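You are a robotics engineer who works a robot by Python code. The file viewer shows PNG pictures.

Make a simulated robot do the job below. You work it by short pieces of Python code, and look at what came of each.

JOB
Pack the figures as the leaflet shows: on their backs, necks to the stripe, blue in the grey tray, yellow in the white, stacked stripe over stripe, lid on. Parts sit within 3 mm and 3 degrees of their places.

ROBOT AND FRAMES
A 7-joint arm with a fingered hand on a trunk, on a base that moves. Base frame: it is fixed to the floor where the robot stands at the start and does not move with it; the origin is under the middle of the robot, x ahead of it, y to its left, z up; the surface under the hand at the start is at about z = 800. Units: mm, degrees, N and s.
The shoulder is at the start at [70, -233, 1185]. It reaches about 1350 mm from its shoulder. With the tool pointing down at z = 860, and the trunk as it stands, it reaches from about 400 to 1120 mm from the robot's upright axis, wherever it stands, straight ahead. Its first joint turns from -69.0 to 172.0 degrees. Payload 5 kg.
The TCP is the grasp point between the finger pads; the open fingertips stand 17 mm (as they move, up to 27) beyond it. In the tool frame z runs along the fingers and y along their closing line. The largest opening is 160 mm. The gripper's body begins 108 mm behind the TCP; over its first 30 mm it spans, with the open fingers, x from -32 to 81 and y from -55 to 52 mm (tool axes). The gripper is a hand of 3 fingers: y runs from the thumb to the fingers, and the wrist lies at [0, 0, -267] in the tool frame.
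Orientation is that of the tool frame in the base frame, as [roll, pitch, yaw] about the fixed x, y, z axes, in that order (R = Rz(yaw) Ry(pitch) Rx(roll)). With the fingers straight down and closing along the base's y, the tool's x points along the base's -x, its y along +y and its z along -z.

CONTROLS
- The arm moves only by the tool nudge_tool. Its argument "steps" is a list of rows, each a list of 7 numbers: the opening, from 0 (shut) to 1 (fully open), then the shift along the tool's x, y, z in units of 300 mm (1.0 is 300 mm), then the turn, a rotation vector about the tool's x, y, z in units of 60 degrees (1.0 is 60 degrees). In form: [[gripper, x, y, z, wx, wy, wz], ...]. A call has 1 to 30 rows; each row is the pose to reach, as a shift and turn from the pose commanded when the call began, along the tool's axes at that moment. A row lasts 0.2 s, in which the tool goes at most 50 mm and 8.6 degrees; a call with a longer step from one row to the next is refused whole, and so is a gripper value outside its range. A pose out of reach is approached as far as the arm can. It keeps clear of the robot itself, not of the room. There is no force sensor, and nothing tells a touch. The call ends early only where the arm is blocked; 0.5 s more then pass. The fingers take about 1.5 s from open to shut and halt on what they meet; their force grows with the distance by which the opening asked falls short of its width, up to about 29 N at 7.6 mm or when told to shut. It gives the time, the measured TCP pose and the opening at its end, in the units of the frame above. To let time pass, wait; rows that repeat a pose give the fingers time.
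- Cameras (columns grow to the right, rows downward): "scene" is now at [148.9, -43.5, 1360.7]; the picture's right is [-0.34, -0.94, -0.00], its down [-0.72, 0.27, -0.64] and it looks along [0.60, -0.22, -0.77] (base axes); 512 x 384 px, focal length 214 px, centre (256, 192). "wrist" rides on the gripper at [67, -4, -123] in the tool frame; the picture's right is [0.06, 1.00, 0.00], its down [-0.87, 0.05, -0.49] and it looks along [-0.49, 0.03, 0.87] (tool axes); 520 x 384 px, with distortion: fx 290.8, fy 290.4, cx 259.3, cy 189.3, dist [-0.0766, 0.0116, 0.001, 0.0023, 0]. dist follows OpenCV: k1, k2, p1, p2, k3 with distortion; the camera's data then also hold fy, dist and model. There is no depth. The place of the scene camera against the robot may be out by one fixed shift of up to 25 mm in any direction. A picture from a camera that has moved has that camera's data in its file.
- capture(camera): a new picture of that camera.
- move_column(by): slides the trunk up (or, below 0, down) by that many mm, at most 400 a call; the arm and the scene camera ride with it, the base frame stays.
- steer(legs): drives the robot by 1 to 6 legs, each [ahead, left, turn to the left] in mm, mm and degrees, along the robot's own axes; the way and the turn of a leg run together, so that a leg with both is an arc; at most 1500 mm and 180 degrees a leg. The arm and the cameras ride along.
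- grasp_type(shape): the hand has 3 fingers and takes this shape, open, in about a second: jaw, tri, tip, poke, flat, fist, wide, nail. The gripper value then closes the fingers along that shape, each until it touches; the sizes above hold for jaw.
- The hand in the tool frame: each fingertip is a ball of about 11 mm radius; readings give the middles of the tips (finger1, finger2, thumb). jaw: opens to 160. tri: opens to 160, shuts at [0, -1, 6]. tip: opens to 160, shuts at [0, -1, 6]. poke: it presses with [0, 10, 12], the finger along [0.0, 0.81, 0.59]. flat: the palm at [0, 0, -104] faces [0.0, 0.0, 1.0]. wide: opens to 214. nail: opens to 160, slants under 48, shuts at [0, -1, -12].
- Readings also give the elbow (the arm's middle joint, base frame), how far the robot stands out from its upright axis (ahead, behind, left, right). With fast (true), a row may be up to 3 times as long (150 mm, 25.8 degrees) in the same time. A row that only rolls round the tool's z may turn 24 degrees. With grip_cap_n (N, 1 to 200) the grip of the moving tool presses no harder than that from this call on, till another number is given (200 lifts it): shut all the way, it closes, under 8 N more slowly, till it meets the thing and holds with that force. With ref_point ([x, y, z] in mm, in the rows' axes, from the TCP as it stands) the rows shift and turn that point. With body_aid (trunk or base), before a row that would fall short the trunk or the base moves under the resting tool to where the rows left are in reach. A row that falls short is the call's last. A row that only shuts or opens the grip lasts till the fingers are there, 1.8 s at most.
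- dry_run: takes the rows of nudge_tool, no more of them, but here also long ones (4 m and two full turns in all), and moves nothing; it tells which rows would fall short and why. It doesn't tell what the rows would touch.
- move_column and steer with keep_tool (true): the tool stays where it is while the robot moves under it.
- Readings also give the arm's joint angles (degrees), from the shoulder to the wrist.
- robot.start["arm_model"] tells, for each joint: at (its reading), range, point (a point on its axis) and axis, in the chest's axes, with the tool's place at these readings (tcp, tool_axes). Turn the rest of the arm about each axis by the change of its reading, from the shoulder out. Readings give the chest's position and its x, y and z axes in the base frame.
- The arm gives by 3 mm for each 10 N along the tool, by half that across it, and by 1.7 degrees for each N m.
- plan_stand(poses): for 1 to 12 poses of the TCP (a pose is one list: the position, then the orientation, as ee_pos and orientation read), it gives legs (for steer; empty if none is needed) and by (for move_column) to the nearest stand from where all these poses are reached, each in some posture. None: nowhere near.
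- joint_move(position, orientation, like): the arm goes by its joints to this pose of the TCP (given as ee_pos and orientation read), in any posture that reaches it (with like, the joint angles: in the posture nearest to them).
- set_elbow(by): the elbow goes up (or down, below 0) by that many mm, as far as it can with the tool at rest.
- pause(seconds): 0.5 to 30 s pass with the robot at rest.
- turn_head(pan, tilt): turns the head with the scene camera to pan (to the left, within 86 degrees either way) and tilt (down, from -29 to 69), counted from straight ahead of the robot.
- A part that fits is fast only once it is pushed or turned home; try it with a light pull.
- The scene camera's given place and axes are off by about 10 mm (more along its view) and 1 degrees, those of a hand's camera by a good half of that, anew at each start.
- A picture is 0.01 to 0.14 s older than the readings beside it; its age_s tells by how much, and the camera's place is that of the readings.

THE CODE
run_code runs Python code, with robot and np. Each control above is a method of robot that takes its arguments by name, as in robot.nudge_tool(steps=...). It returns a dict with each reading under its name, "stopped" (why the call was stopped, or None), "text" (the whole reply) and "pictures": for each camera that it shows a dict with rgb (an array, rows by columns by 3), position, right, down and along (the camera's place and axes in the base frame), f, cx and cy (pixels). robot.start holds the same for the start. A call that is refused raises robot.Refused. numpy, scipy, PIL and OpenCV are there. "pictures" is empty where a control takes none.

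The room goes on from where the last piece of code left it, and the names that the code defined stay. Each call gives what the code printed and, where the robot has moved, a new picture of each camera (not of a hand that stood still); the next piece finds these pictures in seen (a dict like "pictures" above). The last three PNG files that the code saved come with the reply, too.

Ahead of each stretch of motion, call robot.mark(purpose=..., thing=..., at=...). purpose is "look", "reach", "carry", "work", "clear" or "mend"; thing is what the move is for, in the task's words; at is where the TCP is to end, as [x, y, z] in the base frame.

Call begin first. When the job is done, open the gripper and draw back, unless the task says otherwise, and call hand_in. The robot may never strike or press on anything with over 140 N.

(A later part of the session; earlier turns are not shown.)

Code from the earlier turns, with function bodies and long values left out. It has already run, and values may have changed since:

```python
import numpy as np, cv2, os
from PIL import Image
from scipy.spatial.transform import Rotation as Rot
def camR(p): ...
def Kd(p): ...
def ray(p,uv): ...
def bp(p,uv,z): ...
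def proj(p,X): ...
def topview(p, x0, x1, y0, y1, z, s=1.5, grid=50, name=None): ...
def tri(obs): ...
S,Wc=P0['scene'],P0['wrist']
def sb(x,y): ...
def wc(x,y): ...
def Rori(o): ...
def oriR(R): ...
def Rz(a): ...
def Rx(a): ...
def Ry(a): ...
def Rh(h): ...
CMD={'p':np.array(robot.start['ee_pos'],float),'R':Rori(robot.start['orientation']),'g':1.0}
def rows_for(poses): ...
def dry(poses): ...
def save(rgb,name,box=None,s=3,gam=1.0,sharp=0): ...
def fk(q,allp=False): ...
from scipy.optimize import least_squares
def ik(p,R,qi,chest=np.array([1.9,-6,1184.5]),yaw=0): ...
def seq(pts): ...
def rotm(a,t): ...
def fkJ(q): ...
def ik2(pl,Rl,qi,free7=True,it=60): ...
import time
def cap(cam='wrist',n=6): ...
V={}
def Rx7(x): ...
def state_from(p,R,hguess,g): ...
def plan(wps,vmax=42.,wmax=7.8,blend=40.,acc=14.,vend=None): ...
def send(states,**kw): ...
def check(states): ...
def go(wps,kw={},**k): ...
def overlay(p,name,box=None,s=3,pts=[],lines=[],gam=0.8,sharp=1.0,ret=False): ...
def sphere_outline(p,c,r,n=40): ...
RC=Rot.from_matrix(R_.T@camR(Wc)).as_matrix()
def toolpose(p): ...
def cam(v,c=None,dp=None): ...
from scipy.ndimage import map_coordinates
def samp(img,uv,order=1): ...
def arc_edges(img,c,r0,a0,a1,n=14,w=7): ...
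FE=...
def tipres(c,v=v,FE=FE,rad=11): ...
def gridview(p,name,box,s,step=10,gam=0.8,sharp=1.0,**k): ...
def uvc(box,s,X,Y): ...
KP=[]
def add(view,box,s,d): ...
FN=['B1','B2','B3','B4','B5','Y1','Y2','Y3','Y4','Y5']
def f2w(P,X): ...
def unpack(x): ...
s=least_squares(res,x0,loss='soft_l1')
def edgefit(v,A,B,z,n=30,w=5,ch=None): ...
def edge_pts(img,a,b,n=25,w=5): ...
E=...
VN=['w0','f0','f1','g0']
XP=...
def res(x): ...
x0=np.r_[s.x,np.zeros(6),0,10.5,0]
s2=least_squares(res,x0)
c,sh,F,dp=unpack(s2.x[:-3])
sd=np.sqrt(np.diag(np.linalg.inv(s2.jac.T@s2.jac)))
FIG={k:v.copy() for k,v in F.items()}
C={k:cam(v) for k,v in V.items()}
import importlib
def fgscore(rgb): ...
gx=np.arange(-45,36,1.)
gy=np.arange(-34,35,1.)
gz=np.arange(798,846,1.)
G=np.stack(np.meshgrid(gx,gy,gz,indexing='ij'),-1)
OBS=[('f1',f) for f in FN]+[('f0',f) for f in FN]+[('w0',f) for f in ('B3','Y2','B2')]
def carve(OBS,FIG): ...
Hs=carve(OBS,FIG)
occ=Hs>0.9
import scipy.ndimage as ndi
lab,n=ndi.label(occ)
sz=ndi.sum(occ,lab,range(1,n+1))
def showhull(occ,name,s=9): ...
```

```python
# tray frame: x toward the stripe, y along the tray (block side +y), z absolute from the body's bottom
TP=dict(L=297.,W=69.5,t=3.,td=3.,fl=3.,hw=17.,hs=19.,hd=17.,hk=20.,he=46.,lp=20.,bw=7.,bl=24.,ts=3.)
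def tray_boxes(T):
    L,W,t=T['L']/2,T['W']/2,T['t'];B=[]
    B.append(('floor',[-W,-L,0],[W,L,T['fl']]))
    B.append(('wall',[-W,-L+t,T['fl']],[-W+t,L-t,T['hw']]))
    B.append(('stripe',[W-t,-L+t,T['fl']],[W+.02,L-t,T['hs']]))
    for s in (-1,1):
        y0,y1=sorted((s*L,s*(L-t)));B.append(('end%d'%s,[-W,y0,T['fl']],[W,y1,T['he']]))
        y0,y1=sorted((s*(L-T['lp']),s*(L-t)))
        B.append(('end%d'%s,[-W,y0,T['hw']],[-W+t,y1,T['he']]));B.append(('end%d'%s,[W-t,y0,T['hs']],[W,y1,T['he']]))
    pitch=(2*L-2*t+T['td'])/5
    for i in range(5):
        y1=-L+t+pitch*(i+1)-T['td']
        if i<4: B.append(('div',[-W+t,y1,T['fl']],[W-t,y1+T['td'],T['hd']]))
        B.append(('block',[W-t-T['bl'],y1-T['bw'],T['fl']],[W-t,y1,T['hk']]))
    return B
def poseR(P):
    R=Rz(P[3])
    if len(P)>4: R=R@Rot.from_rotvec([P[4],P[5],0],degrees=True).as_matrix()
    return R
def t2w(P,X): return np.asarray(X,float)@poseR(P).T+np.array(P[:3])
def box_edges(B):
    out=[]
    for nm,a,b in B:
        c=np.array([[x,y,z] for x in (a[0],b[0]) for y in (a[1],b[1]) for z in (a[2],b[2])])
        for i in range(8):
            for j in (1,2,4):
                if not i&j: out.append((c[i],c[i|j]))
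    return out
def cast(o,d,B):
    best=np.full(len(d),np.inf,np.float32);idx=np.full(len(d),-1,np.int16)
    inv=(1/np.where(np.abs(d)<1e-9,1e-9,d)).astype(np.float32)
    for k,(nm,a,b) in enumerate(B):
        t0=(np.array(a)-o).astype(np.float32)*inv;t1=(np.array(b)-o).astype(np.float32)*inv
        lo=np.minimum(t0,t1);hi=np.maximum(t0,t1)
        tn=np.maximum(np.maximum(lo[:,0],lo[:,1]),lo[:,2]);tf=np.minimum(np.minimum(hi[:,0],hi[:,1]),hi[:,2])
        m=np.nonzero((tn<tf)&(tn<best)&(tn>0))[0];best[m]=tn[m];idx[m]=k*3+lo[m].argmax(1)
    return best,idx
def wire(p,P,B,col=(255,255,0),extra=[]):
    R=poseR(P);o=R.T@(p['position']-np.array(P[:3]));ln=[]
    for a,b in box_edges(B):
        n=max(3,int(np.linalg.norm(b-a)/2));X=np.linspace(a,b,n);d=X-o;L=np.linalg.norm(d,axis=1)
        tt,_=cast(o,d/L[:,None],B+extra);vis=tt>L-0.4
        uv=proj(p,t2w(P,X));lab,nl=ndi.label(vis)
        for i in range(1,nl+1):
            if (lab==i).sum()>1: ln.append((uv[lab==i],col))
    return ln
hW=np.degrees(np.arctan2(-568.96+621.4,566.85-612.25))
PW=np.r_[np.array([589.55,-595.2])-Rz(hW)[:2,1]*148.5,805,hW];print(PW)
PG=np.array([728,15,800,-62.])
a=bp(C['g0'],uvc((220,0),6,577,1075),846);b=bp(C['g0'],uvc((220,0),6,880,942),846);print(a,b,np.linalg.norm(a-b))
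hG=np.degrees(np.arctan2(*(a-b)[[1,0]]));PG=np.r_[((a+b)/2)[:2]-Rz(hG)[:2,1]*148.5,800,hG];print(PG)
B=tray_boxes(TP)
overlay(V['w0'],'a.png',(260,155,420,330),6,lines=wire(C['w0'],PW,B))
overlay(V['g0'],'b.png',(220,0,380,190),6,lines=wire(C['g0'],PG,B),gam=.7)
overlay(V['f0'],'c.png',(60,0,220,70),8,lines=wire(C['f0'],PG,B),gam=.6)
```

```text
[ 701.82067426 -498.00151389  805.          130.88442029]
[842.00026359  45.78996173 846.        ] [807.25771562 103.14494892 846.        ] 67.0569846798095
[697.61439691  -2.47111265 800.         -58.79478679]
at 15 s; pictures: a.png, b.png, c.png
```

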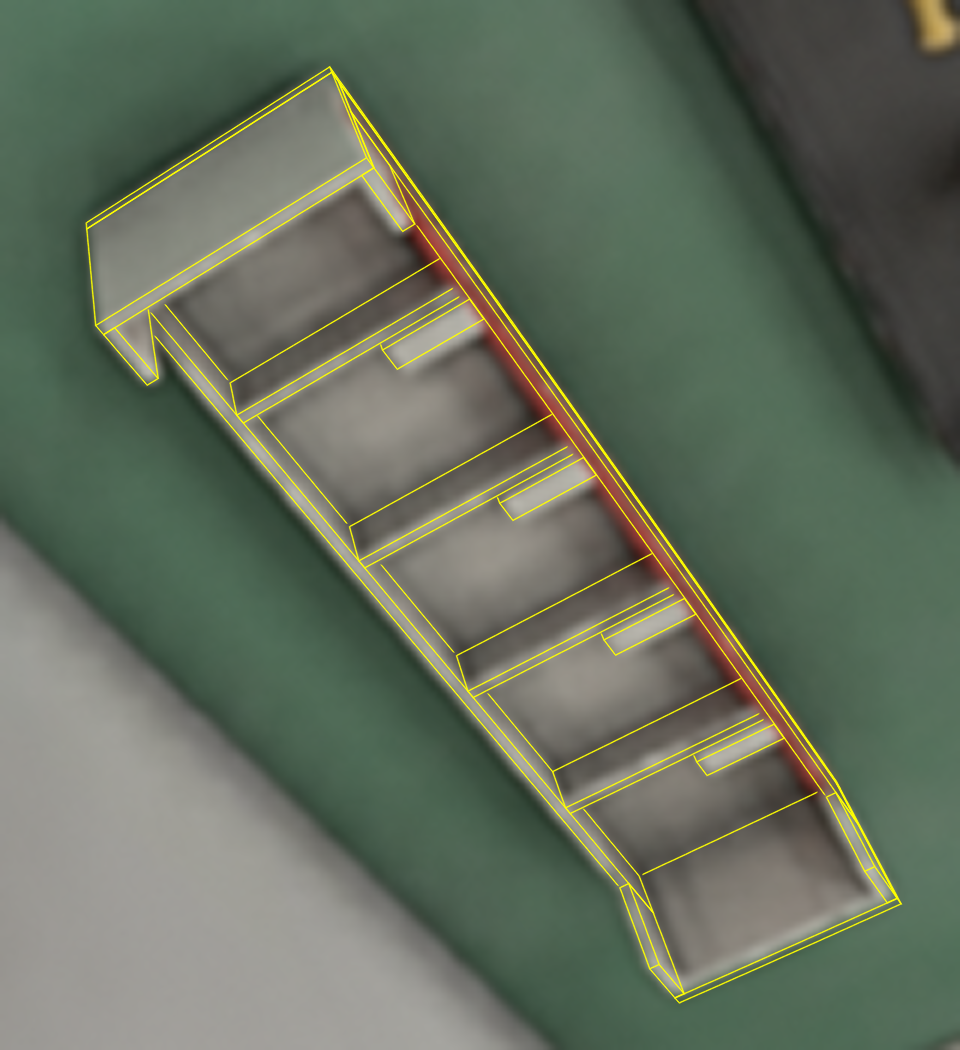

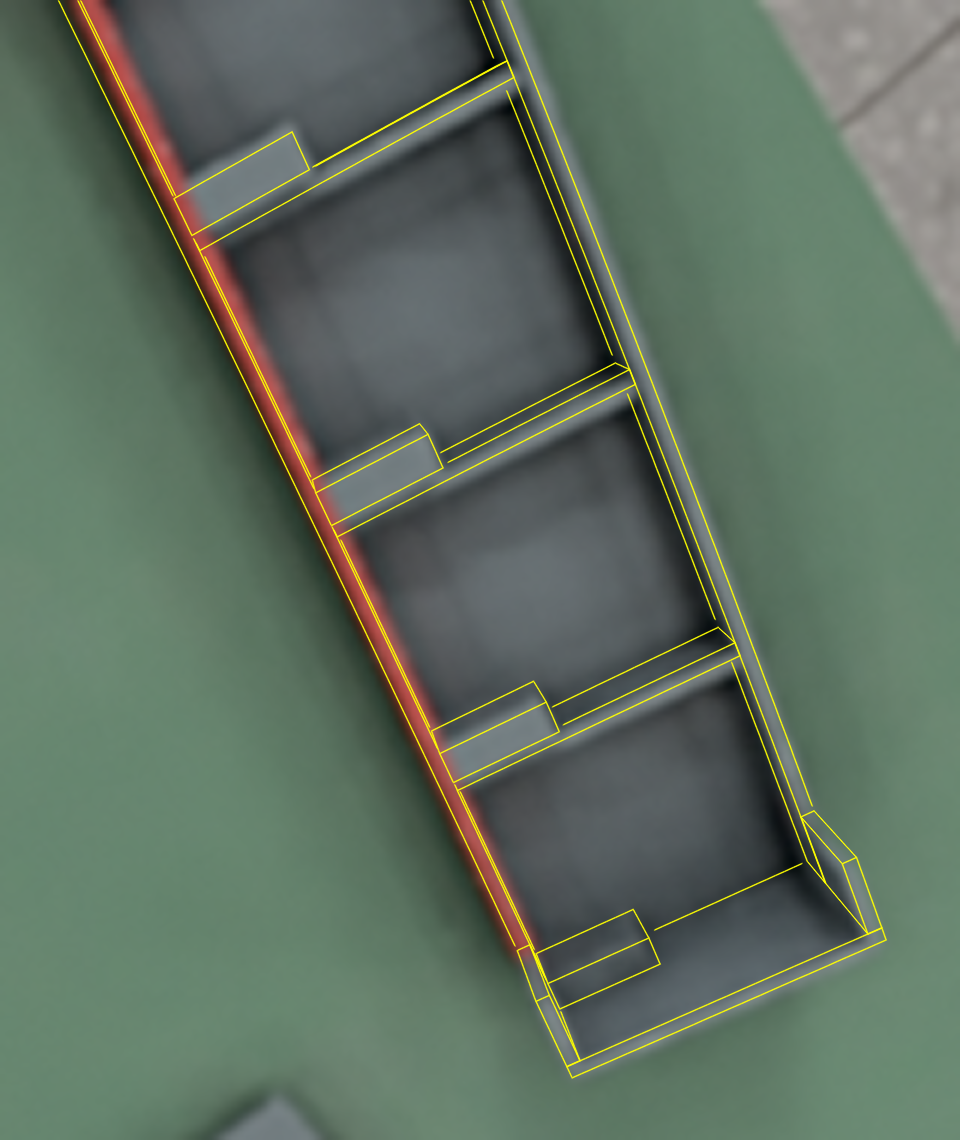

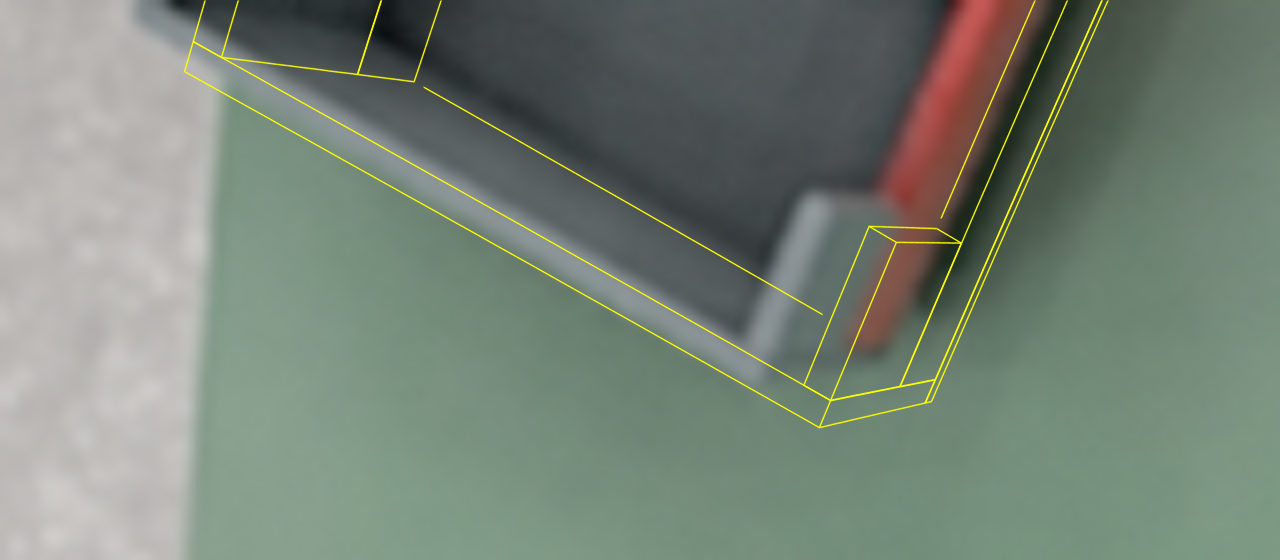

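```python
_RC={}
def raygrid(ss,f):
    key=(ss,round(f,2))
    if key not in _RC:
        u,v=np.meshgrid((np.arange(520*ss)+.5)/ss-.5,(np.arange(384*ss)+.5)/ss-.5)
        rng=np.random.default_rng(0);u=u+(rng.random(u.shape)-.5)/ss;v=v+(rng.random(u.shape)-.5)/ss
        p=dict(f=f,fy=f*290.4/290.8,cx=259.3,cy=189.3,dist=Wc['dist'],right=[1,0,0],down=[0,1,0],along=[0,0,1])
        _RC[key]=ray(p,np.c_[u.ravel(),v.ravel()]).reshape(384*ss,520*ss,3).astype(np.float32)
    return _RC[key]
def render_ids(p,objs,roi,ss=3):
    """objs: list of (pose, boxes, tag). returns class-id image (supersampled) within roi mask"""
    rg=raygrid(ss,p['f']);m=np.kron(roi,np.ones((ss,ss),bool));d=rg[m]
    best=np.full(len(d),np.inf,np.float32);cls=np.zeros(len(d),np.int16);names=['bg']
    for P,B,tag in objs:
        R=poseR(P);o=R.T@(p['position']-np.array(P[:3]));dd=d@(R.T@camR(p)).T.astype(np.float32)
        t,idx=cast(o,dd,B);lut=[]
        for nm,_,_ in B:
            for ax in range(3):
                k=tag+nm+str(ax)
                if k not in names: names.append(k)
                lut.append(names.index(k))
        u=t<best;best[u]=t[u];cls[u]=np.array(lut)[idx[u]]
    im=np.zeros(m.shape,np.int16);im[m]=cls
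    return im,names
PSF=1.15
def down(im,ss,sig=None):
    a=cv2.resize(im.astype(np.float32),(520,384),interpolation=cv2.INTER_AREA)
    return cv2.GaussianBlur(a,(0,0),sig or PSF)
def hp(a,m,s=3.):
    w=cv2.GaussianBlur(m,(0,0),s)+1e-4
    if a.ndim==3: return a-cv2.GaussianBlur(a*m[...,None],(0,0),s)/w[...,None]
    return a-cv2.GaussianBlur(a*m,(0,0),s)/w
def photofit(views,build,x0,steps,prior=None,iters=5,ss=3,verbose=True,hps=3.,band=4):
    """views: list of dict(v=view,mask=valid mask); build(x,i)->(cam,objs)"""
    x=np.array(x0,float);steps=np.array(steps,float)
    for it in range(iters):
        Js=[];rs=[]
        for i,vw in enumerate(views):
            p,objs=build(x,i)
            ids,names=render_ids(p,objs,np.ones((384,520),bool),1)
            e=(ids!=np.roll(ids,1,0))|(ids!=np.roll(ids,1,1));e[0]=e[:,0]=False
            m=ndi.binary_dilation(e,iterations=band)&vw['mask']
            if m.sum()<50: continue
            roi=ndi.binary_dilation(m,iterations=4);mf=m.astype(np.float32)
            ids,names=render_ids(p,objs,roi,ss);used=np.unique(ids)
            I=np.sqrt(np.asarray(vw['v']['rgb'],np.float32)*100) if vw.get('sqrt') else np.asarray(vw['v']['rgb'],np.float32)
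            y=hp(I,mf,hps)[m];cols=[down(ids==k,ss) for k in used]
            A=np.stack([hp(c_,mf,hps)[m] for c_ in cols],1);A0=np.stack([c_[m] for c_ in cols],1)
            col=np.linalg.solve(A.T@A+0.02*A0.T@A0+1e-3*np.eye(len(used)),A.T@y+0.02*A0.T@I[m])
            lut=np.tile(I[m].mean(0),(len(names),1)).astype(np.float32);lut[used]=col
            r=(A@col-y);sg=1.48*np.median(np.abs(r))+.3;w=1/np.sqrt(1+(np.linalg.norm(r,axis=1,keepdims=True)/(4*sg))**2)/sg/6
            J=np.zeros((r.size,len(x)),np.float32)
            for j in range(len(x)):
                if steps[j]==0 or ('dep' in vw and j not in vw['dep']): continue
                o=[]
                for sgn in (1,-1):
                    xx=x.copy();xx[j]+=sgn*steps[j];p2,ob=build(xx,i);o.append(lut[render_ids(p2,ob,roi,ss)[0]])
                J[:,j]=(hp(down(o[0]-o[1],ss),mf,hps)[m]*w).ravel()/(2*steps[j])
            Js.append(J);rs.append((r*w).ravel());vw['sg']=sg
        J=np.vstack(Js).astype(float);r=np.concatenate(rs)
        H=J.T@J+np.diag(1e-4/np.maximum(steps,1e-6)**2);g=J.T@r
        if prior is not None:
            H+=np.diag(1/np.array(prior[1])**2);g=g+(x-prior[0])/np.array(prior[1])**2
        dx=-np.linalg.solve(H,g);x=x+dx*1.2
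        if verbose: print(it,'cost',round(r@r),'sg',[round(float(v.get('sg',0)),1) for v in views],'max step',np.round(np.abs(dx/np.maximum(steps,1e-6)).max(),2))
        if np.abs(dx/np.maximum(steps,1e-6)).max()<0.12: break
    return x,np.sqrt(np.diag(np.linalg.inv(H)))
def polymask(polys):
    m=np.ones((384,520),np.uint8)
    for q in polys: cv2.fillPoly(m,[np.array(q,np.int32)],0)
    return m>0
MOPEN=polymask([[(0,160),(55,148),(90,170),(85,215),(78,240),(80,384),(0,384)],[(520,160),(470,143),(440,165),(442,200),(417,215),(430,265),(428,290),(443,330),(440,384),(520,384)]])
TK=['L','W','t','td','hw','hs','hd','hk','he','lp','bw','bl']
PG=np.array([697.5,1,805,-59.6])
def build(x,i):
    T=dict(TP);T.update(zip(TK,x[8:]))
    nm,o=[('w0',0),('f0',0),('g0',4),('f0',4)][i]
    return C[nm],[(x[o:o+4],tray_boxes(T),'t')]
views=[dict(v=V[k],mask=MOPEN,dep=list(range(o,o+4))+list(range(8,20))) for k,o in [('w0',0),('f0',0),('g0',4),('f0',4)]]
x0=np.r_[PW,PG,[TP[k] for k in TK]];t=time.time()
x,sd=photofit(views,build,x0,[.5,.5,.5,.2]*2+[.5]*12,prior=(x0,[9]*8+[3]*12),iters=7,ss=2)
print(time.time()-t);print(np.round(x[:8],2),np.round(sd[:8],2));print({k:(round(a,1),round(b,1)) for k,a,b in zip(TK,x[8:],sd[8:])})
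```

```text
0 cost 1534 sg [6.4, 8.9, 6.6, 4.0] max step 3.57
1 cost 1485 sg [5.9, 6.8, 6.4, 3.8] max step 2.07
2 cost 1442 sg [5.8, 6.1, 6.3, 3.6] max step 1.72
3 cost 1416 sg [5.7, 5.9, 6.1, 3.6] max step 1.27
4 cost 1402 sg [5.6, 5.7, 6.1, 3.6] max step 0.62
5 cost 1401 sg [5.5, 5.5, 6.1, 3.7] max step 0.57
6 cost 1393 sg [5.5, 5.5, 6.1, 3.6] max step 0.35
53.903273820877075
[ 7.0083e+02 -4.9963e+02  8.0552e+02  1.3080e+02  6.9676e+02 -5.3000e-01
  8.0993e+02 -5.9690e+01] [0.06 0.06 0.1  0.02 0.06 0.05 0.22 0.03]
{'L': (np.float64(291.9), np.float64(0.1)), 'W': (np.float64(68.9), np.float64(0.1)), 't': (np.float64(2.9), np.float64(0.1)), 'td': (np.float64(2.6), np.float64(0.1)), 'hw': (np.float64(17.8), np.float64(0.1)), 'hs': (np.float64(19.3), np.float64(0.1)), 'hd': (np.float64(16.3), np.float64(0.1)), 'hk': (np.float64(19.7), np.float64(0.1)), 'he': (np.float64(44.8), np.float64(0.1)), 'lp': (np.float64(19.5), np.float64(0.2)), 'bw': (np.float64(9.7), np.float64(0.2)), 'bl': (np.float64(21.6), np.float64(0.2))}
at 15 s; pictures: none, as the robot has not moved
```

```python
TP.update(zip(TK,map(float,x[8:])));PW=x[:4].copy();PG=x[4:8].copy();B=tray_boxes(TP)
overlay(V['f0'],'a.png',(320,170,470,370),6,lines=wire(C['f0'],PW,B))
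overlay(V['g0'],'b.png',(220,0,380,190),6,lines=wire(C['g0'],PG,B),gam=.7)
overlay(V['f0'],'c.png',(60,0,220,70),8,lines=wire(C['f0'],PG,B),gam=.6)
```

```text
at 15 s; pictures: a.png, b.png, c.png
```

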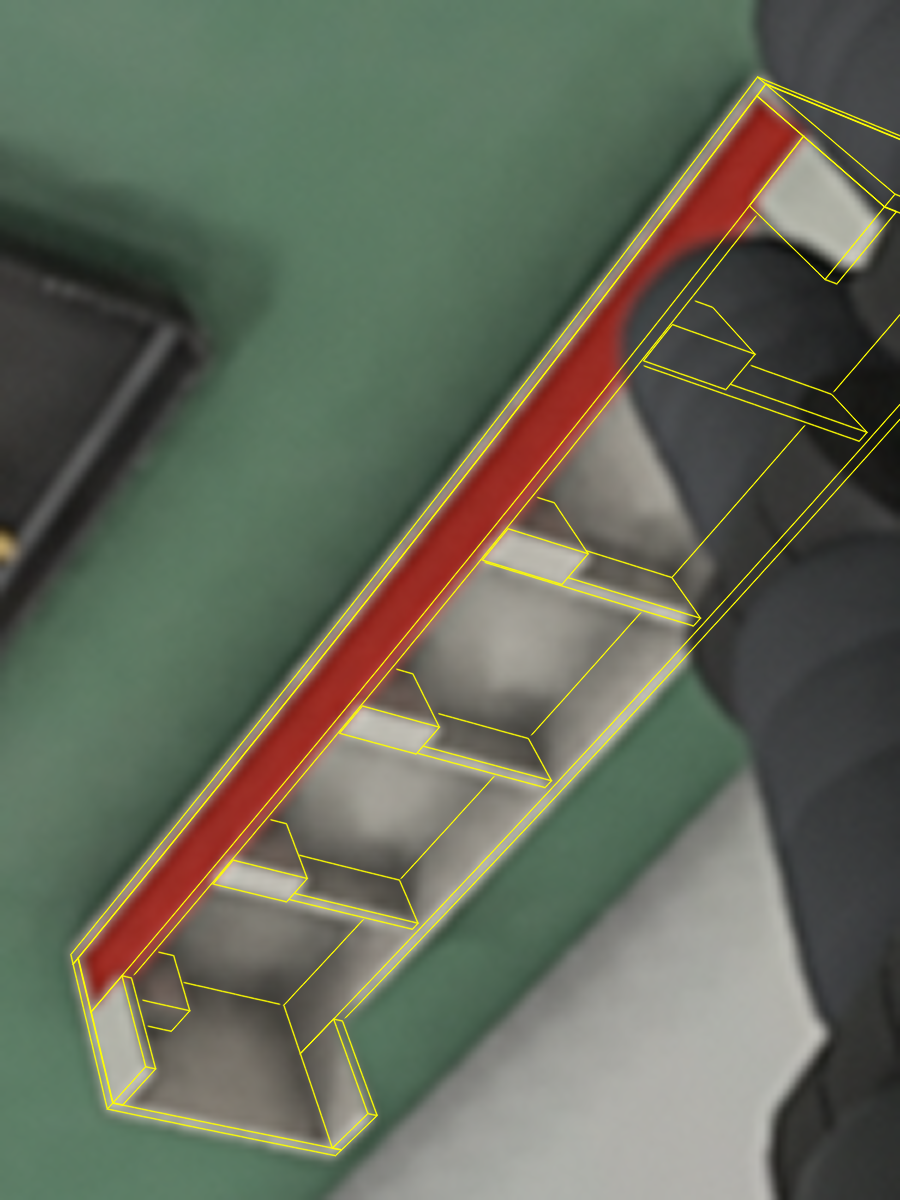

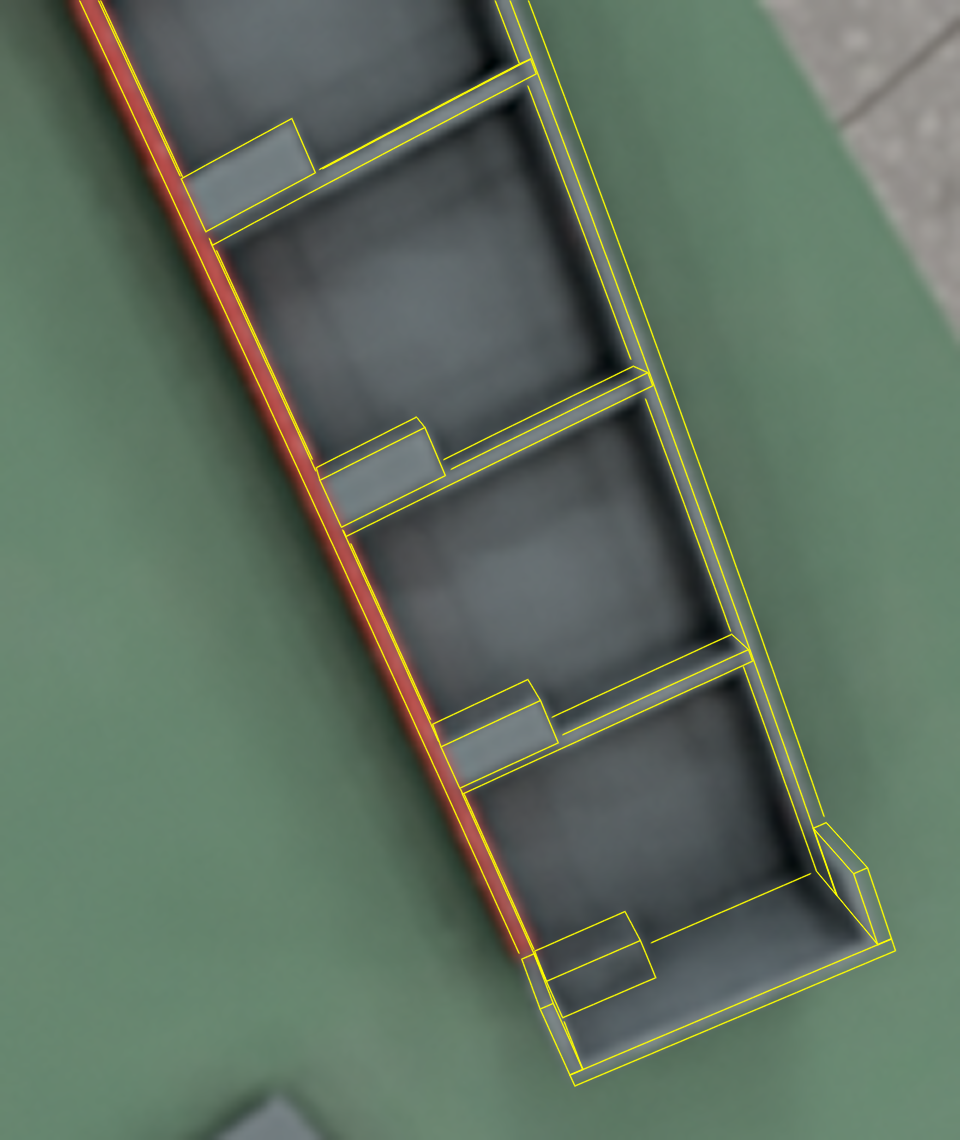

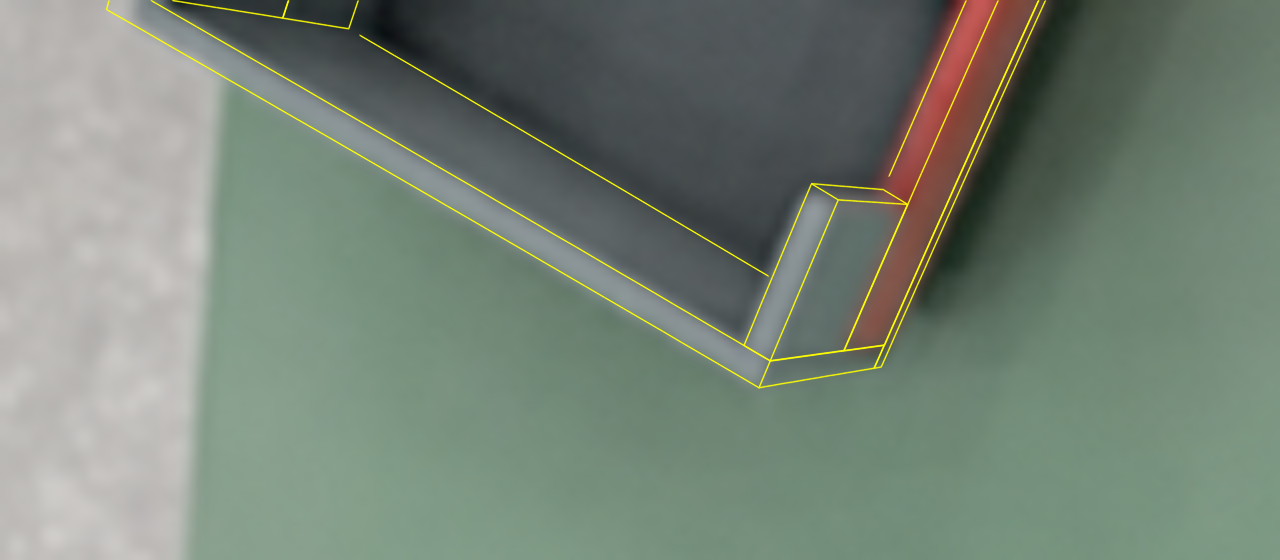

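```python
x0=np.r_[PW,699.5,1.5,800,-59.6,[TP[k] for k in TK]];t=time.time()
x,sd=photofit(views,build,x0,[.5,.5,.5,.2]*2+[.5]*12,prior=(x0,[9]*8+[3]*12),iters=8,ss=2)
print(time.time()-t);print(np.round(x[:8],2).tolist(),np.round(sd[:8],2));print({k:round(float(a),1) for k,a,b in zip(TK,x[8:],sd[8:])})
TP.update(zip(TK,map(float,x[8:])));PW=x[:4].copy();PG=x[4:8].copy();B=tray_boxes(TP)
overlay(V['g0'],'b.png',(220,0,380,190),6,lines=wire(C['g0'],PG,B),gam=.7)
overlay(V['f0'],'c.png',(60,0,220,70),8,lines=wire(C['f0'],PG,B),gam=.6)
```

```text
0 cost 1469 sg [5.5, 5.5, 7.0, 4.9] max step 1.92
1 cost 1439 sg [5.5, 5.5, 6.7, 5.5] max step 1.73
2 cost 1416 sg [5.5, 5.5, 6.3, 5.4] max step 1.03
3 cost 1437 sg [5.4, 5.5, 5.9, 4.8] max step 0.4
4 cost 1457 sg [5.4, 5.5, 5.7, 4.7] max step 0.26
5 cost 1466 sg [5.3, 5.5, 5.6, 4.7] max step 0.22
6 cost 1468 sg [5.3, 5.5, 5.5, 4.8] max step 0.23
7 cost 1469 sg [5.3, 5.4, 5.5, 4.9] max step 0.17
74.60000514984131
[700.7, -499.65, 805.13, 130.79, 698.29, -0.73, 803.05, -59.55] [0.06 0.06 0.1  0.02 0.06 0.05 0.23 0.03]
{'L': 291.9, 'W': 68.2, 't': 2.9, 'td': 3.3, 'hw': 18.6, 'hs': 19.4, 'hd': 16.8, 'hk': 20.0, 'he': 45.3, 'lp': 20.2, 'bw': 9.6, 'bl': 21.9}
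at 15 s; pictures: b.png, c.png
```

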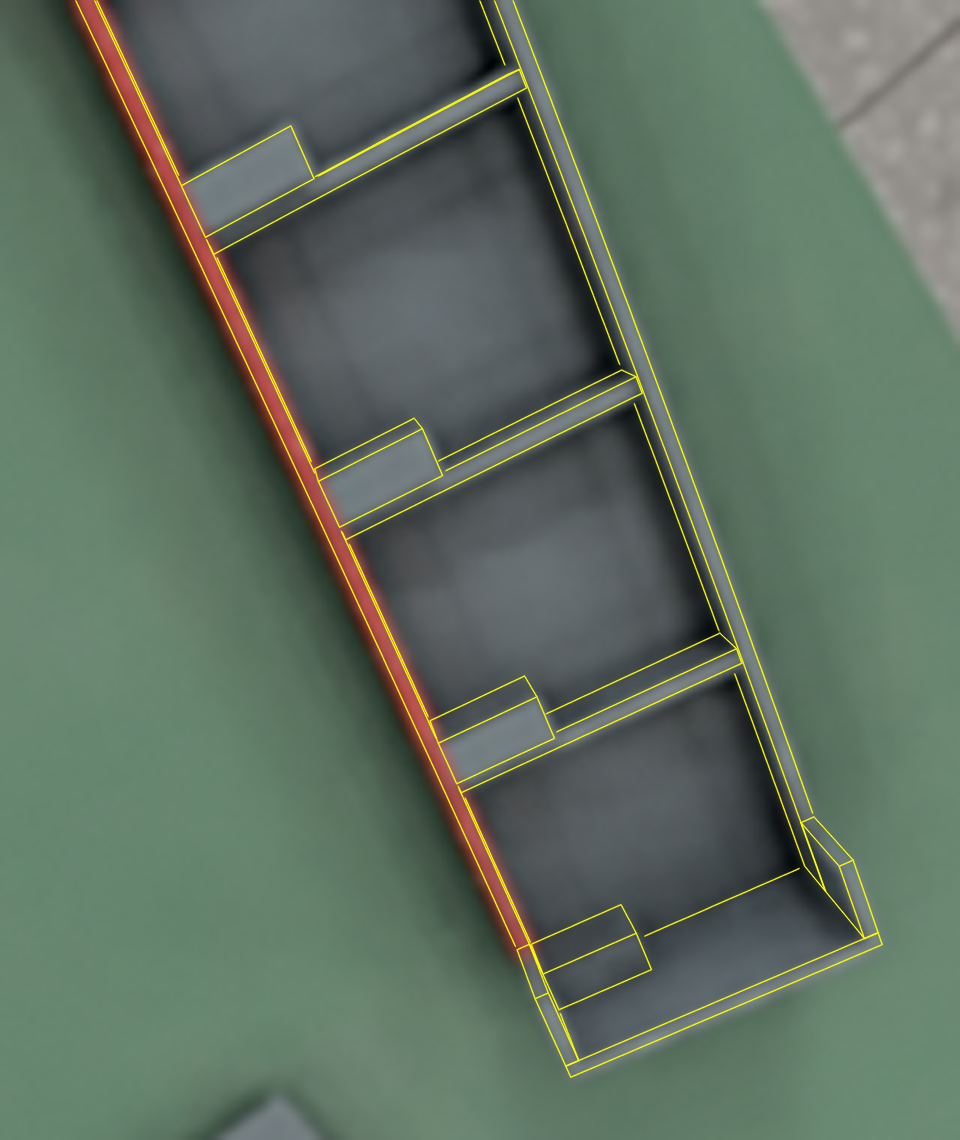

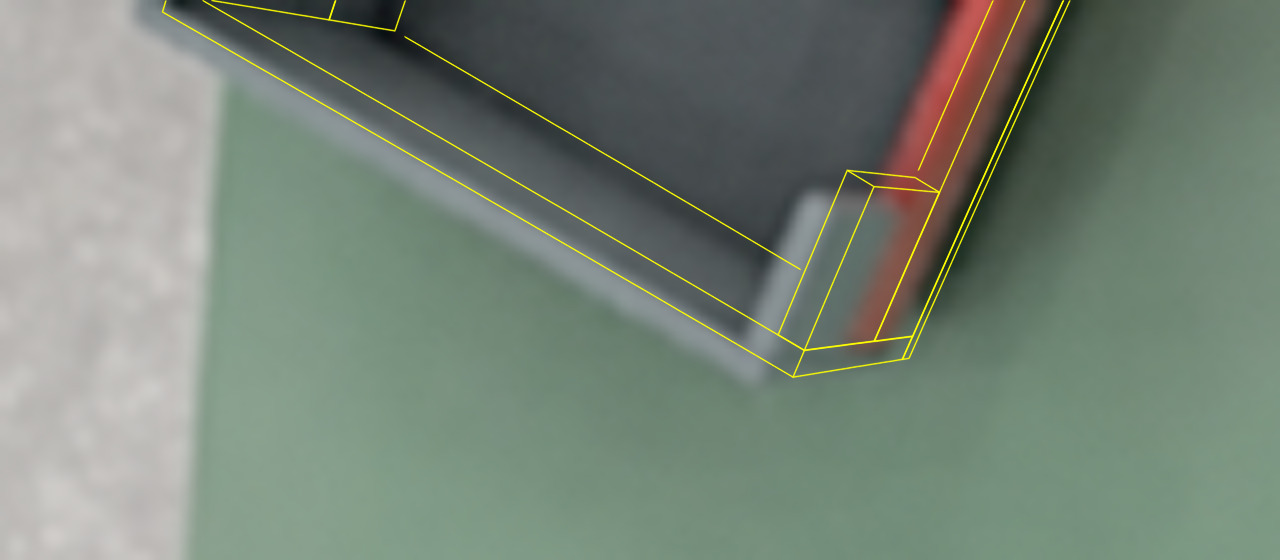

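```python
TP.update(L=292.,W=67.5,t=3.,td=3.,hw=18.5,hs=19.5,hd=17.,hk=20.,he=45.5,lp=20.,bw=9.6,bl=22.)
ZF=802.
# fine sdf on a padded grid
sx=np.arange(-75,76,1.);sy=np.arange(-75,76,1.);sz=np.arange(795,880,1.)
def make_sdf(Hs,thr=0.95):
    big=np.zeros((len(sx),len(sy),len(sz)),np.float32)
    i,j,k=int(gx[0]-sx[0]),int(gy[0]-sy[0]),int(gz[0]-sz[0])
    big[i:i+len(gx),j:j+len(gy),k:k+len(gz)]=np.clip(Hs,0,2)
    o=ndi.gaussian_filter(big,0.6)>thr;o[:,:,sz<ZF]=False
    lab,n=ndi.label(o);o=lab==(np.argmax(ndi.sum(o,lab,range(1,n+1)))+1)
    d=np.where(o,-(ndi.distance_transform_edt(o)-.5),ndi.distance_transform_edt(~o)-.5)
    return ndi.gaussian_filter(d,0.8).astype(np.float32),o
SDF,OCC=make_sdf(Hs);GR=np.gradient(ndi.gaussian_filter(SDF,1.0))
def sdf(X,F=None):
    X=np.asarray(X);c=(X.reshape(-1,3)-[sx[0],sy[0],sz[0]]).T
    return map_coordinates(SDF if F is None else F,c,order=1,mode='nearest').reshape(X.shape[:-1])
def nrm(X):
    n=np.stack([sdf(X,g) for g in GR],-1);return n/np.linalg.norm(n,axis=-1,keepdims=True)
pts=np.argwhere(OCC)+[sx[0],sy[0],sz[0]];print(pts.min(0),pts.max(0),pts.mean(0))
def boxdist(X,B):
    X=np.asarray(X);d=np.full(X.shape[:-1],1e9)
    for nm,a,b in B: d=np.minimum(d,np.linalg.norm(np.maximum(np.maximum(np.array(a)-X,X-np.array(b)),0),axis=-1))
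    return d
FC=np.array([-2.2,3.,ZF])   # figure point that goes to the cell's middle, on the floor
def cellc(i,T=None):
    T=T or TP;pitch=(T['L']-2*T['t']+T['td'])/5;return np.array([0,(i-2)*pitch,T['fl']])
RB=10.7
def grasp_eval(phi,a,z,tx=0,ty=0,b0=0):
    R=Rx7([0,0,0,phi,tx,ty]);ex,ey,ez=R.T
    c=np.array([0,0,z])+ex*a;ys=np.arange(60,-25,-.25);out=[]
    for xo,sg in ((15,1),(-15,1),(0,-1)):
        X=c+ex*xo+sg*ys[:,None]*ey;d=sdf(X)-RB;k=np.argmax(d<0)
        if not (d<0).any(): out.append(None);continue
        n=nrm(X[k]);out.append((sg*ys[k],X[k],n,np.degrees(np.arccos(np.clip(sg*n@ey,-1,1)))))
    return out,R
def clear(balls,R,cell,op=2.5):
    B=tray_boxes(TP);ex,ey,ez=R.T;pts=[]
    for X,sg in zip(balls,(1,1,-1)):
        for o in (0,op):
            for h in (0,8,16,24,32): pts.append(X+sg*o*ey-ez*h)
    return (boxdist(np.array(pts)-FC+cellc(cell),B)-11).min()
cands=[]
for phi in range(-180,180,5):
  for a in range(-20,21,2):
    for z in (826,828,830,832):
        o,R=grasp_eval(phi,a,z)
        if any(q is None for q in o) or abs(o[0][0]-o[1][0])>2.5: continue
        cands.append((max(q[3] for q in o),phi,a,z,round(o[0][0]-o[1][0],1),round((o[0][0]+o[1][0])/2-o[2][0]-22),[round(q[3]) for q in o],[round(float(np.degrees(np.arcsin(q[2][2])))) for q in o],[round(float(clear([q[1] for q in o],R,c)),1) for c in (0,2,4)]))
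cands.sort(key=lambda c:c[0])
for c_ in cands[:45]: print(c_[1:])
```

```text
[-28. -18. 802.] [ 24.  24. 835.] [ -7.00452048   1.55038598 818.4441199 ]
(85, -2, 826, np.float64(-0.2), 50, [14, 24, 27], [7, 12, 27], [-8.0, -3.2, -10.3])
(-170, -14, 826, np.float64(1.8), 27, [17, 19, 27], [17, 15, 19], [-11.0, -1.8, -10.4])
(85, 0, 826, np.float64(-1.8), 50, [22, 15, 28], [12, 9, 27], [-8.5, -3.2, -9.4])
(90, -2, 826, np.float64(0.5), 50, [22, 15, 28], [15, 7, 27], [-8.7, -3.2, -9.2])
(-160, 8, 826, np.float64(-0.5), 14, [29, 8, 14], [28, -2, 11], [-11.0, -3.5, -3.5])
(-175, -16, 826, np.float64(1.0), 27, [10, 30, 26], [-2, 21, 20], [-11.0, -1.7, -10.3])
(90, 0, 826, np.float64(-0.8), 50, [30, 16, 27], [19, 4, 27], [-9.5, -3.2, -8.7])
(90, -4, 826, np.float64(1.5), 49, [15, 22, 32], [10, 10, 27], [-8.2, -3.3, -9.7])
(95, -2, 826, np.float64(0.8), 49, [32, 18, 32], [20, 3, 27], [-10.2, -3.4, -8.4])
(-175, -14, 826, np.float64(-0.2), 26, [14, 22, 33], [2, 17, 23], [-11.0, -1.6, -9.8])
(80, 0, 826, np.float64(-2.2), 49, [15, 26, 33], [4, 13, 27], [-9.1, -3.4, -10.9])
(-180, -16, 826, np.float64(-0.5), 26, [8, 34, 31], [-1, 23, 24], [-10.6, -2.3, -9.6])
(100, -4, 826, np.float64(2.2), 46, [34, 18, 30], [20, 3, 22], [-10.9, -3.5, -7.8])
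(85, -4, 826, np.float64(0.8), 50, [9, 34, 28], [3, 14, 27], [-7.9, -3.1, -11.0])
(-10, 18, 828, np.float64(2.2), 23, [34, 13, 29], [22, 11, 21], [-11.0, -0.2, -9.0])
(-155, 10, 826, np.float64(1.0), 14, [34, 13, 18], [27, 8, 8], [-11.0, -3.5, -3.5])
(10, -2, 826, np.float64(0.2), 28, [31, 34, 31], [21, -21, 28], [-8.4, -3.8, -11.0])
(-85, 10, 826, np.float64(-0.5), 50, [35, 29, 6], [-25, 27, 2], [-5.2, -3.7, -11.0])
(-180, -12, 832, np.float64(-1.2), 17, [35, 35, 23], [22, 33, 23], [-8.8, 3.9, -2.6])
(-90, 10, 826, np.float64(-1.2), 49, [27, 35, 3], [-22, 27, 3], [-8.2, -3.5, -10.8])
(-85, 8, 826, np.float64(1.0), 50, [27, 35, 5], [-23, 27, 1], [-7.3, -3.5, -10.9])
(25, -14, 830, np.float64(-2.2), 22, [35, 13, 33], [20, -2, 30], [-4.8, 0.8, -9.7])
(-80, 8, 826, np.float64(1.2), 50, [36, 30, 10], [-26, 27, 0], [-4.3, -3.9, -11.0])
(-175, -16, 828, np.float64(1.8), 25, [11, 34, 36], [5, 23, 30], [-10.5, 0.1, -9.3])
(-160, 6, 828, np.float64(-1.2), 14, [36, 16, 31], [35, 4, 10], [-9.9, -1.3, -1.4])
(-105, 8, 826, np.float64(-0.2), 45, [19, 36, 9], [-17, 27, 9], [-8.2, -3.5, -11.0])
(-175, -12, 832, np.float64(0.5), 16, [36, 35, 36], [22, 34, 33], [-8.9, 4.0, -2.5])
(10, 0, 828, np.float64(0.8), 27, [34, 37, 18], [27, -11, 8], [-8.5, -2.0, -11.0])
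(-180, -12, 830, np.float64(-1.8), 18, [31, 33, 37], [15, 31, 33], [-10.1, 1.9, -3.3])
(80, -2, 826, np.float64(-0.8), 49, [11, 37, 28], [2, 15, 27], [-7.6, -3.3, -11.0])
(-160, 10, 826, np.float64(-1.2), 16, [32, 2, 37], [27, -1, 3], [-11.0, -3.5, -3.8])
(175, -16, 826, np.float64(-2.0), 24, [7, 37, 37], [0, 22, 32], [-11.0, -2.5, -8.6])
(100, -4, 828, np.float64(1.5), 44, [37, 21, 24], [24, 10, 24], [-11.0, -1.5, -8.0])
(175, -12, 832, np.float64(-2.2), 17, [34, 37, 19], [22, 33, 18], [-8.5, 4.0, -2.8])
(-15, 20, 826, np.float64(-0.2), 25, [37, 21, 18], [18, 21, 16], [-11.0, -1.8, -9.5])
(-105, 10, 828, np.float64(0.8), 44, [12, 37, 21], [-10, 28, 17], [-8.4, -1.5, -10.7])
(-170, -14, 828, np.float64(2.0), 26, [19, 26, 37], [12, 21, 29], [-11.0, -0.1, -9.4])
(-10, 18, 830, np.float64(1.8), 21, [37, 15, 36], [26, 15, 30], [-10.1, 1.5, -8.0])
(-175, -10, 830, np.float64(-1.5), 18, [33, 31, 37], [25, 31, 32], [-10.2, 2.5, -3.4])
(-105, 10, 830, np.float64(2.0), 43, [5, 38, 29], [0, 29, 25], [-7.5, 0.5, -11.0])
(-110, 8, 826, np.float64(-2.2), 44, [10, 38, 18], [-10, 30, 13], [-6.6, -3.5, -11.0])
(-180, 0, 826, np.float64(0.5), 16, [38, 28, 23], [34, 16, 19], [-8.8, -2.3, -2.3])
(-165, 2, 830, np.float64(0.0), 15, [38, 32, 34], [30, 12, 11], [-9.5, 2.4, -2.1])
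(-110, 10, 828, np.float64(-1.2), 42, [12, 38, 34], [-9, 30, 21], [-6.8, -1.5, -11.0])
(-175, -18, 826, np.float64(2.2), 27, [2, 38, 20], [-1, 23, 17], [-10.4, -2.3, -10.7])
at 15 s; pictures: none, as the robot has not moved
```

```python
def Rbatch(phi,tx,ty):
    return (Rot.from_euler('xyz',np.c_[np.full(len(phi),180.),np.zeros(len(phi)),180+phi],degrees=True)*Rot.from_rotvec(np.c_[tx,ty,np.zeros(len(phi))],degrees=True)).as_matrix()
def geval(Pm,drop=2.,op=2.):
    # Pm: phi,tx,ty,cx,cy,cz(ball plane middle),half start distance
    R=Rbatch(Pm[:,0],Pm[:,1],Pm[:,2]);ex,ey,ez=R[:,:,0],R[:,:,1],R[:,:,2];c=Pm[:,3:6]
    ok=np.ones(len(Pm),bool);Xs=[];ys=[];Ns=[];ang=[]
    for xo,sg in ((15,1),(-15,1),(0,-1)):
        y=Pm[:,6].copy();b=c+ex*xo
        X0=b+sg*y[:,None]*ey
        for h in (0,6,12): ok&=sdf(X0-ez*h)-RB>0.8
        for k in range(14):
            d=sdf(b+sg*y[:,None]*ey)-RB;y-=np.clip(d*1.05,-1,4)
        X=b+sg*y[:,None]*ey;ok&=np.abs(sdf(X)-RB)<0.1
        n=nrm(X);Xs.append(X);ys.append(sg*y);Ns.append(n);ang.append(np.degrees(np.arccos(np.clip(sg*(n*ey).sum(1),-1,1))))
    Xs=np.stack(Xs,1);ys=np.stack(ys,1);Ns=np.stack(Ns,1);ang=np.stack(ang,1)
    ok&=(Pm[:,6]-np.abs(ys).max(1)>2)
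    return ok,R,Xs,ys,Ns,ang
def gclear(R,Xs,cell,drop=2.,op=2.,shift=(0,0)):
    B=tray_boxes(TP);cc=cellc(cell)
    B=[b for b in B if b[2][1]>cc[1]-75 and b[1][1]<cc[1]+75 and b[0]!='floor']
    ey,ez=R[:,:,1],R[:,:,2];pts=[]
    for j,sg in enumerate((1,1,-1)):
        for o in (0,op):
            for h in (0,10,20,30): pts.append(Xs[:,j]+sg*o*ey-ez*h)
    return (boxdist(np.stack(pts,1)-FC+cc+[shift[0],shift[1],drop],B)-11).min(1)
rng=np.random.default_rng(1);keep=[];t=time.time()
for it in range(25):
    n=100000
    Pm=np.c_[rng.uniform(-180,180,n),rng.uniform(-35,35,n),rng.uniform(-35,35,n),rng.uniform(-28,22,n),rng.uniform(-10,22,n),rng.uniform(825,836,n),rng.uniform(18,44,n)]
    ok,R,Xs,ys,Ns,ang=geval(Pm)
    ok&=(np.abs(ys[:,0]-ys[:,1])<2)&(ang.max(1)<42)&(Xs[:,:,2].min(1)>821)
    keep.append(Pm[ok])
K_=np.vstack(keep);print(len(K_),time.time()-t)
def report(Pm,idx,cl):
    ok,R,Xs,ys,Ns,ang=geval(Pm[idx])
    for j,i in enumerate(idx):
        print(np.round(Pm[i,:3]).astype(int).tolist(),'balls',np.round(Xs[j]-[0,0,800]).astype(int).tolist(),'w',round((ys[j,0]+ys[j,1])/2-ys[j,2]-22),'ang',np.round(ang[j]).astype(int).tolist(),'cl',np.round(cl[i],1).tolist())
ok,R,Xs,ys,Ns,ang=geval(K_);cl=np.stack([gclear(R,Xs,c_) for c_ in (0,2,4)],1)
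for j,nm in enumerate(('cell0','mid','cell4')):
    sc=np.minimum(cl[:,j],2)*5-ang.max(1)-0.1*np.hypot(K_[:,1],K_[:,2]);print(nm);report(K_,np.argsort(-sc)[:14],cl)
```

```text
1914 30.543137550354004
cell0
[-176, -15, -6] balls [[11, -9, 38], [-19, -9, 41], [-6, 20, 32]] w 8 ang [34, 34, 32] cl [2.5, 8.1, -5.0]
[-176, -17, -4] balls [[11, -8, 38], [-19, -9, 40], [-7, 20, 30]] w 8 ang [34, 33, 33] cl [2.1, 7.0, -5.5]
[-180, -18, -3] balls [[11, -8, 38], [-19, -10, 40], [-4, 20, 30]] w 8 ang [33, 37, 35] cl [2.0, 5.0, -5.3]
[-175, -18, -3] balls [[13, -8, 38], [-17, -9, 40], [-5, 20, 30]] w 8 ang [37, 35, 35] cl [2.5, 6.2, -5.4]
[180, -15, -11] balls [[10, -10, 37], [-20, -7, 43], [-5, 19, 32]] w 7 ang [32, 37, 36] cl [1.9, 8.2, -4.4]
[-178, -14, -6] balls [[11, -9, 37], [-19, -9, 40], [-5, 19, 32]] w 8 ang [34, 38, 34] cl [2.0, 7.3, -4.4]
[179, -21, -7] balls [[15, -8, 37], [-15, -6, 41], [0, 19, 29]] w 6 ang [37, 37, 34] cl [2.3, 2.3, -5.9]
[180, -19, -9] balls [[12, -9, 38], [-18, -7, 42], [-4, 19, 31]] w 6 ang [33, 39, 37] cl [3.0, 5.7, -4.9]
[-178, -19, -1] balls [[12, -8, 39], [-18, -10, 39], [-4, 20, 29]] w 8 ang [35, 38, 38] cl [1.7, 4.8, -5.7]
[-126, -20, -1] balls [[30, 19, 38], [14, -6, 39], [3, 20, 30]] w 3 ang [23, 40, 37] cl [2.2, 2.5, -11.0]
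[179, -18, -12] balls [[10, -11, 36], [-20, -8, 42], [-5, 20, 30]] w 9 ang [28, 33, 34] cl [0.9, 6.0, -5.4]
[180, -11, -6] balls [[11, -9, 38], [-19, -8, 41], [-4, 18, 35]] w 5 ang [39, 41, 39] cl [2.7, 9.2, -2.2]
[-123, -24, -3] balls [[30, 23, 39], [14, -2, 41], [4, 22, 30]] w 1 ang [34, 39, 40] cl [2.2, 2.2, -11.0]
[-177, -13, -4] balls [[14, -10, 37], [-16, -9, 38], [-2, 19, 31]] w 7 ang [39, 40, 34] cl [1.8, 5.2, -3.6]
mid
[-179, 4, -1] balls [[3, -20, 28], [-27, -22, 29], [-12, 20, 31]] w 19 ang [28, 30, 23] cl [-11.0, 1.8, -2.3]
[-14, -4, -3] balls [[-28, 25, 30], [1, 17, 32], [-24, -23, 27]] w 23 ang [32, 25, 27] cl [-11.0, 2.1, -7.9]
[179, 1, 1] balls [[2, -20, 30], [-28, -21, 30], [-12, 20, 31]] w 18 ang [30, 33, 31] cl [-9.9, 4.0, -2.7]
[-178, 6, -1] balls [[4, -20, 28], [-26, -22, 29], [-13, 19, 33]] w 18 ang [28, 32, 20] cl [-11.0, 1.8, -1.8]
[-169, -1, 4] balls [[5, -18, 30], [-25, -23, 27], [-19, 27, 27]] w 27 ang [24, 20, 33] cl [-11.0, 2.2, -9.7]
[-176, 6, -2] balls [[6, -18, 28], [-24, -22, 29], [-12, 19, 33]] w 18 ang [32, 34, 18] cl [-11.0, 1.9, -1.8]
[-169, -6, 13] balls [[2, -17, 35], [-27, -22, 28], [-21, 27, 27]] w 26 ang [34, 26, 32] cl [-10.6, 2.1, -10.3]
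[-176, -15, -6] balls [[11, -9, 38], [-19, -9, 41], [-6, 20, 32]] w 8 ang [34, 34, 32] cl [2.5, 8.1, -5.0]
[-176, -17, -4] balls [[11, -8, 38], [-19, -9, 40], [-7, 20, 30]] w 8 ang [34, 33, 33] cl [2.1, 7.0, -5.5]
[-16, -4, -3] balls [[-28, 25, 30], [1, 18, 31], [-26, -23, 27]] w 24 ang [35, 24, 24] cl [-11.0, 1.9, -7.9]
[-180, -17, -8] balls [[8, -10, 37], [-22, -10, 41], [-8, 20, 30]] w 9 ang [34, 31, 33] cl [0.0, 6.4, -5.6]
[29, -5, 4] balls [[-13, 19, 34], [13, 34, 32], [21, -13, 29]] w 23 ang [32, 1, 36] cl [-5.9, 2.8, -11.0]
[179, -18, -12] balls [[10, -11, 36], [-20, -8, 42], [-5, 20, 30]] w 9 ang [28, 33, 34] cl [0.9, 6.0, -5.4]
[13, 3, -6] balls [[-19, 27, 26], [10, 32, 29], [6, -17, 30]] w 26 ang [32, 29, 26] cl [-5.9, 1.2, -11.0]
cell4
[-161, -1, -11] balls [[28, -11, 25], [0, -20, 31], [2, 19, 27]] w 15 ang [24, 16, 16] cl [-11.0, -2.4, -2.4]
[-173, 11, 0] balls [[5, -18, 29], [-25, -22, 29], [-15, 17, 36]] w 16 ang [34, 39, 32] cl [-11.0, 2.6, 0.6]
[-158, 1, -4] balls [[28, -10, 26], [0, -21, 28], [0, 19, 28]] w 15 ang [31, 13, 28] cl [-11.0, -1.3, -1.3]
[-157, -2, -9] balls [[29, -10, 26], [1, -20, 31], [1, 19, 28]] w 14 ang [28, 17, 17] cl [-11.0, -1.3, -1.8]
[-158, -2, -15] balls [[29, -10, 24], [2, -19, 32], [1, 19, 26]] w 15 ang [18, 19, 14] cl [-11.0, -3.7, -3.7]
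[-174, 15, -3] balls [[5, -19, 27], [-25, -22, 29], [-13, 16, 38]] w 16 ang [37, 42, 26] cl [-11.0, 0.9, 0.9]
[-157, -3, -11] balls [[30, -10, 25], [2, -20, 31], [1, 19, 26]] w 14 ang [24, 16, 14] cl [-11.0, -2.0, -2.8]
[-173, 7, 2] balls [[4, -17, 33], [-25, -20, 32], [-15, 17, 37]] w 14 ang [41, 42, 42] cl [-9.8, 6.7, 0.6]
[180, 13, -3] balls [[1, -21, 25], [-29, -22, 27], [-13, 18, 35]] w 18 ang [19, 37, 20] cl [-11.0, -0.3, -0.4]
[-160, 0, 2] balls [[27, -11, 26], [-1, -21, 25], [0, 19, 26]] w 15 ang [30, 12, 33] cl [-10.1, -1.4, -1.4]
[-157, -1, -7] balls [[29, -9, 26], [2, -20, 30], [2, 19, 27]] w 14 ang [29, 13, 13] cl [-11.0, -1.2, -2.0]
[-156, 0, -2] balls [[31, -9, 25], [3, -20, 26], [2, 19, 26]] w 15 ang [28, 6, 19] cl [-11.0, -2.4, -2.4]
[-158, 3, -7] balls [[29, -9, 26], [2, -20, 30], [2, 19, 29]] w 14 ang [31, 15, 23] cl [-11.0, -1.7, -1.7]
[-159, 1, -4] balls [[29, -10, 24], [1, -21, 26], [2, 19, 26]] w 15 ang [22, 5, 16] cl [-11.0, -3.6, -3.6]
at 15 s; pictures: none, as the robot has not moved
```

```python
def sync(v=None):
    """take the settled pose from a capture as the pose now commanded"""
    if v is None:
        p=robot.capture(camera='wrist')['pictures']['wrist'];tp,tR=toolpose(p)
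    else: tp,tR=v['tp'],v['tR']
    x=state_from(tp,tR,CMD['x'][3],CMD['x'][6]);e=x-CMD['x']
    CMD['x']=x;CMD['p']=tp.copy();CMD['R']=Rx7(x);return np.round(e[:6],2)
def look(name,n=6,dosync=True):
    v=cap('wrist',n);v['tp'],v['tR']=toolpose(v);V[name]=v
    e=state_from(v['tp'],v['tR'],CMD['x'][3],0)[:6]-CMD['x'][:6]
    if dosync: sync(v)
    print(name,'settled',np.round(state_from(v['tp'],v['tR'],CMD['x'][3],0)[:6],2).tolist(),'err',np.round(e,2).tolist(),'tips',v['tips'].tolist())
    return v
print(sync(V['f1']))
g=f2w(FIG['B1'],[-11,-1,872]);print(g)
robot.mark(purpose='reach',thing='blue figure',at=[float(g[0]),float(g[1]),835])
r=go([[g[0],g[1],872,41.8-176,0,0,0.42]])
v=look('f2',8)
p=cam(v);ln=[(sphere_outline(p,v['tp']+v['tR']@t,10.6),(255,0,0)) for t in v['tips']]
overlay(v,'a.png',None,2.6,lines=ln,gam=0.65)
s=cap('scene',3);save(s['rgb'],'b.png',(300,100,380,200),10,0.7,0.3)
```

```text
[-1.58  0.66  1.4   0.   -0.05  0.02]
[ 522.35852926 -335.4587948   872.        ]
t 16.8 cmd [ 5.2236e+02 -3.3546e+02  8.7200e+02 -1.3420e+02  0.0000e+00  0.0000e+00
  4.2000e-01] err [-0.36 -0.14  1.    0.    0.2   0.1 ] w 75.4 q [35.7, 123.0, -67.3, 98.9, -59.8, 21.8, 121.9]
f2 settled [522.44, -334.84, 871.84, -134.09, 0.18, 0.06] err [0.08, 0.62, -0.16, 0.11, 0.18, 0.06] tips [[13.9, 45.6, 6.4], [-14.9, 45.8, 6.1], [0.3, -52.2, 4.9]]
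at 17 s; pictures: scene, wrist, a.png, b.png
```

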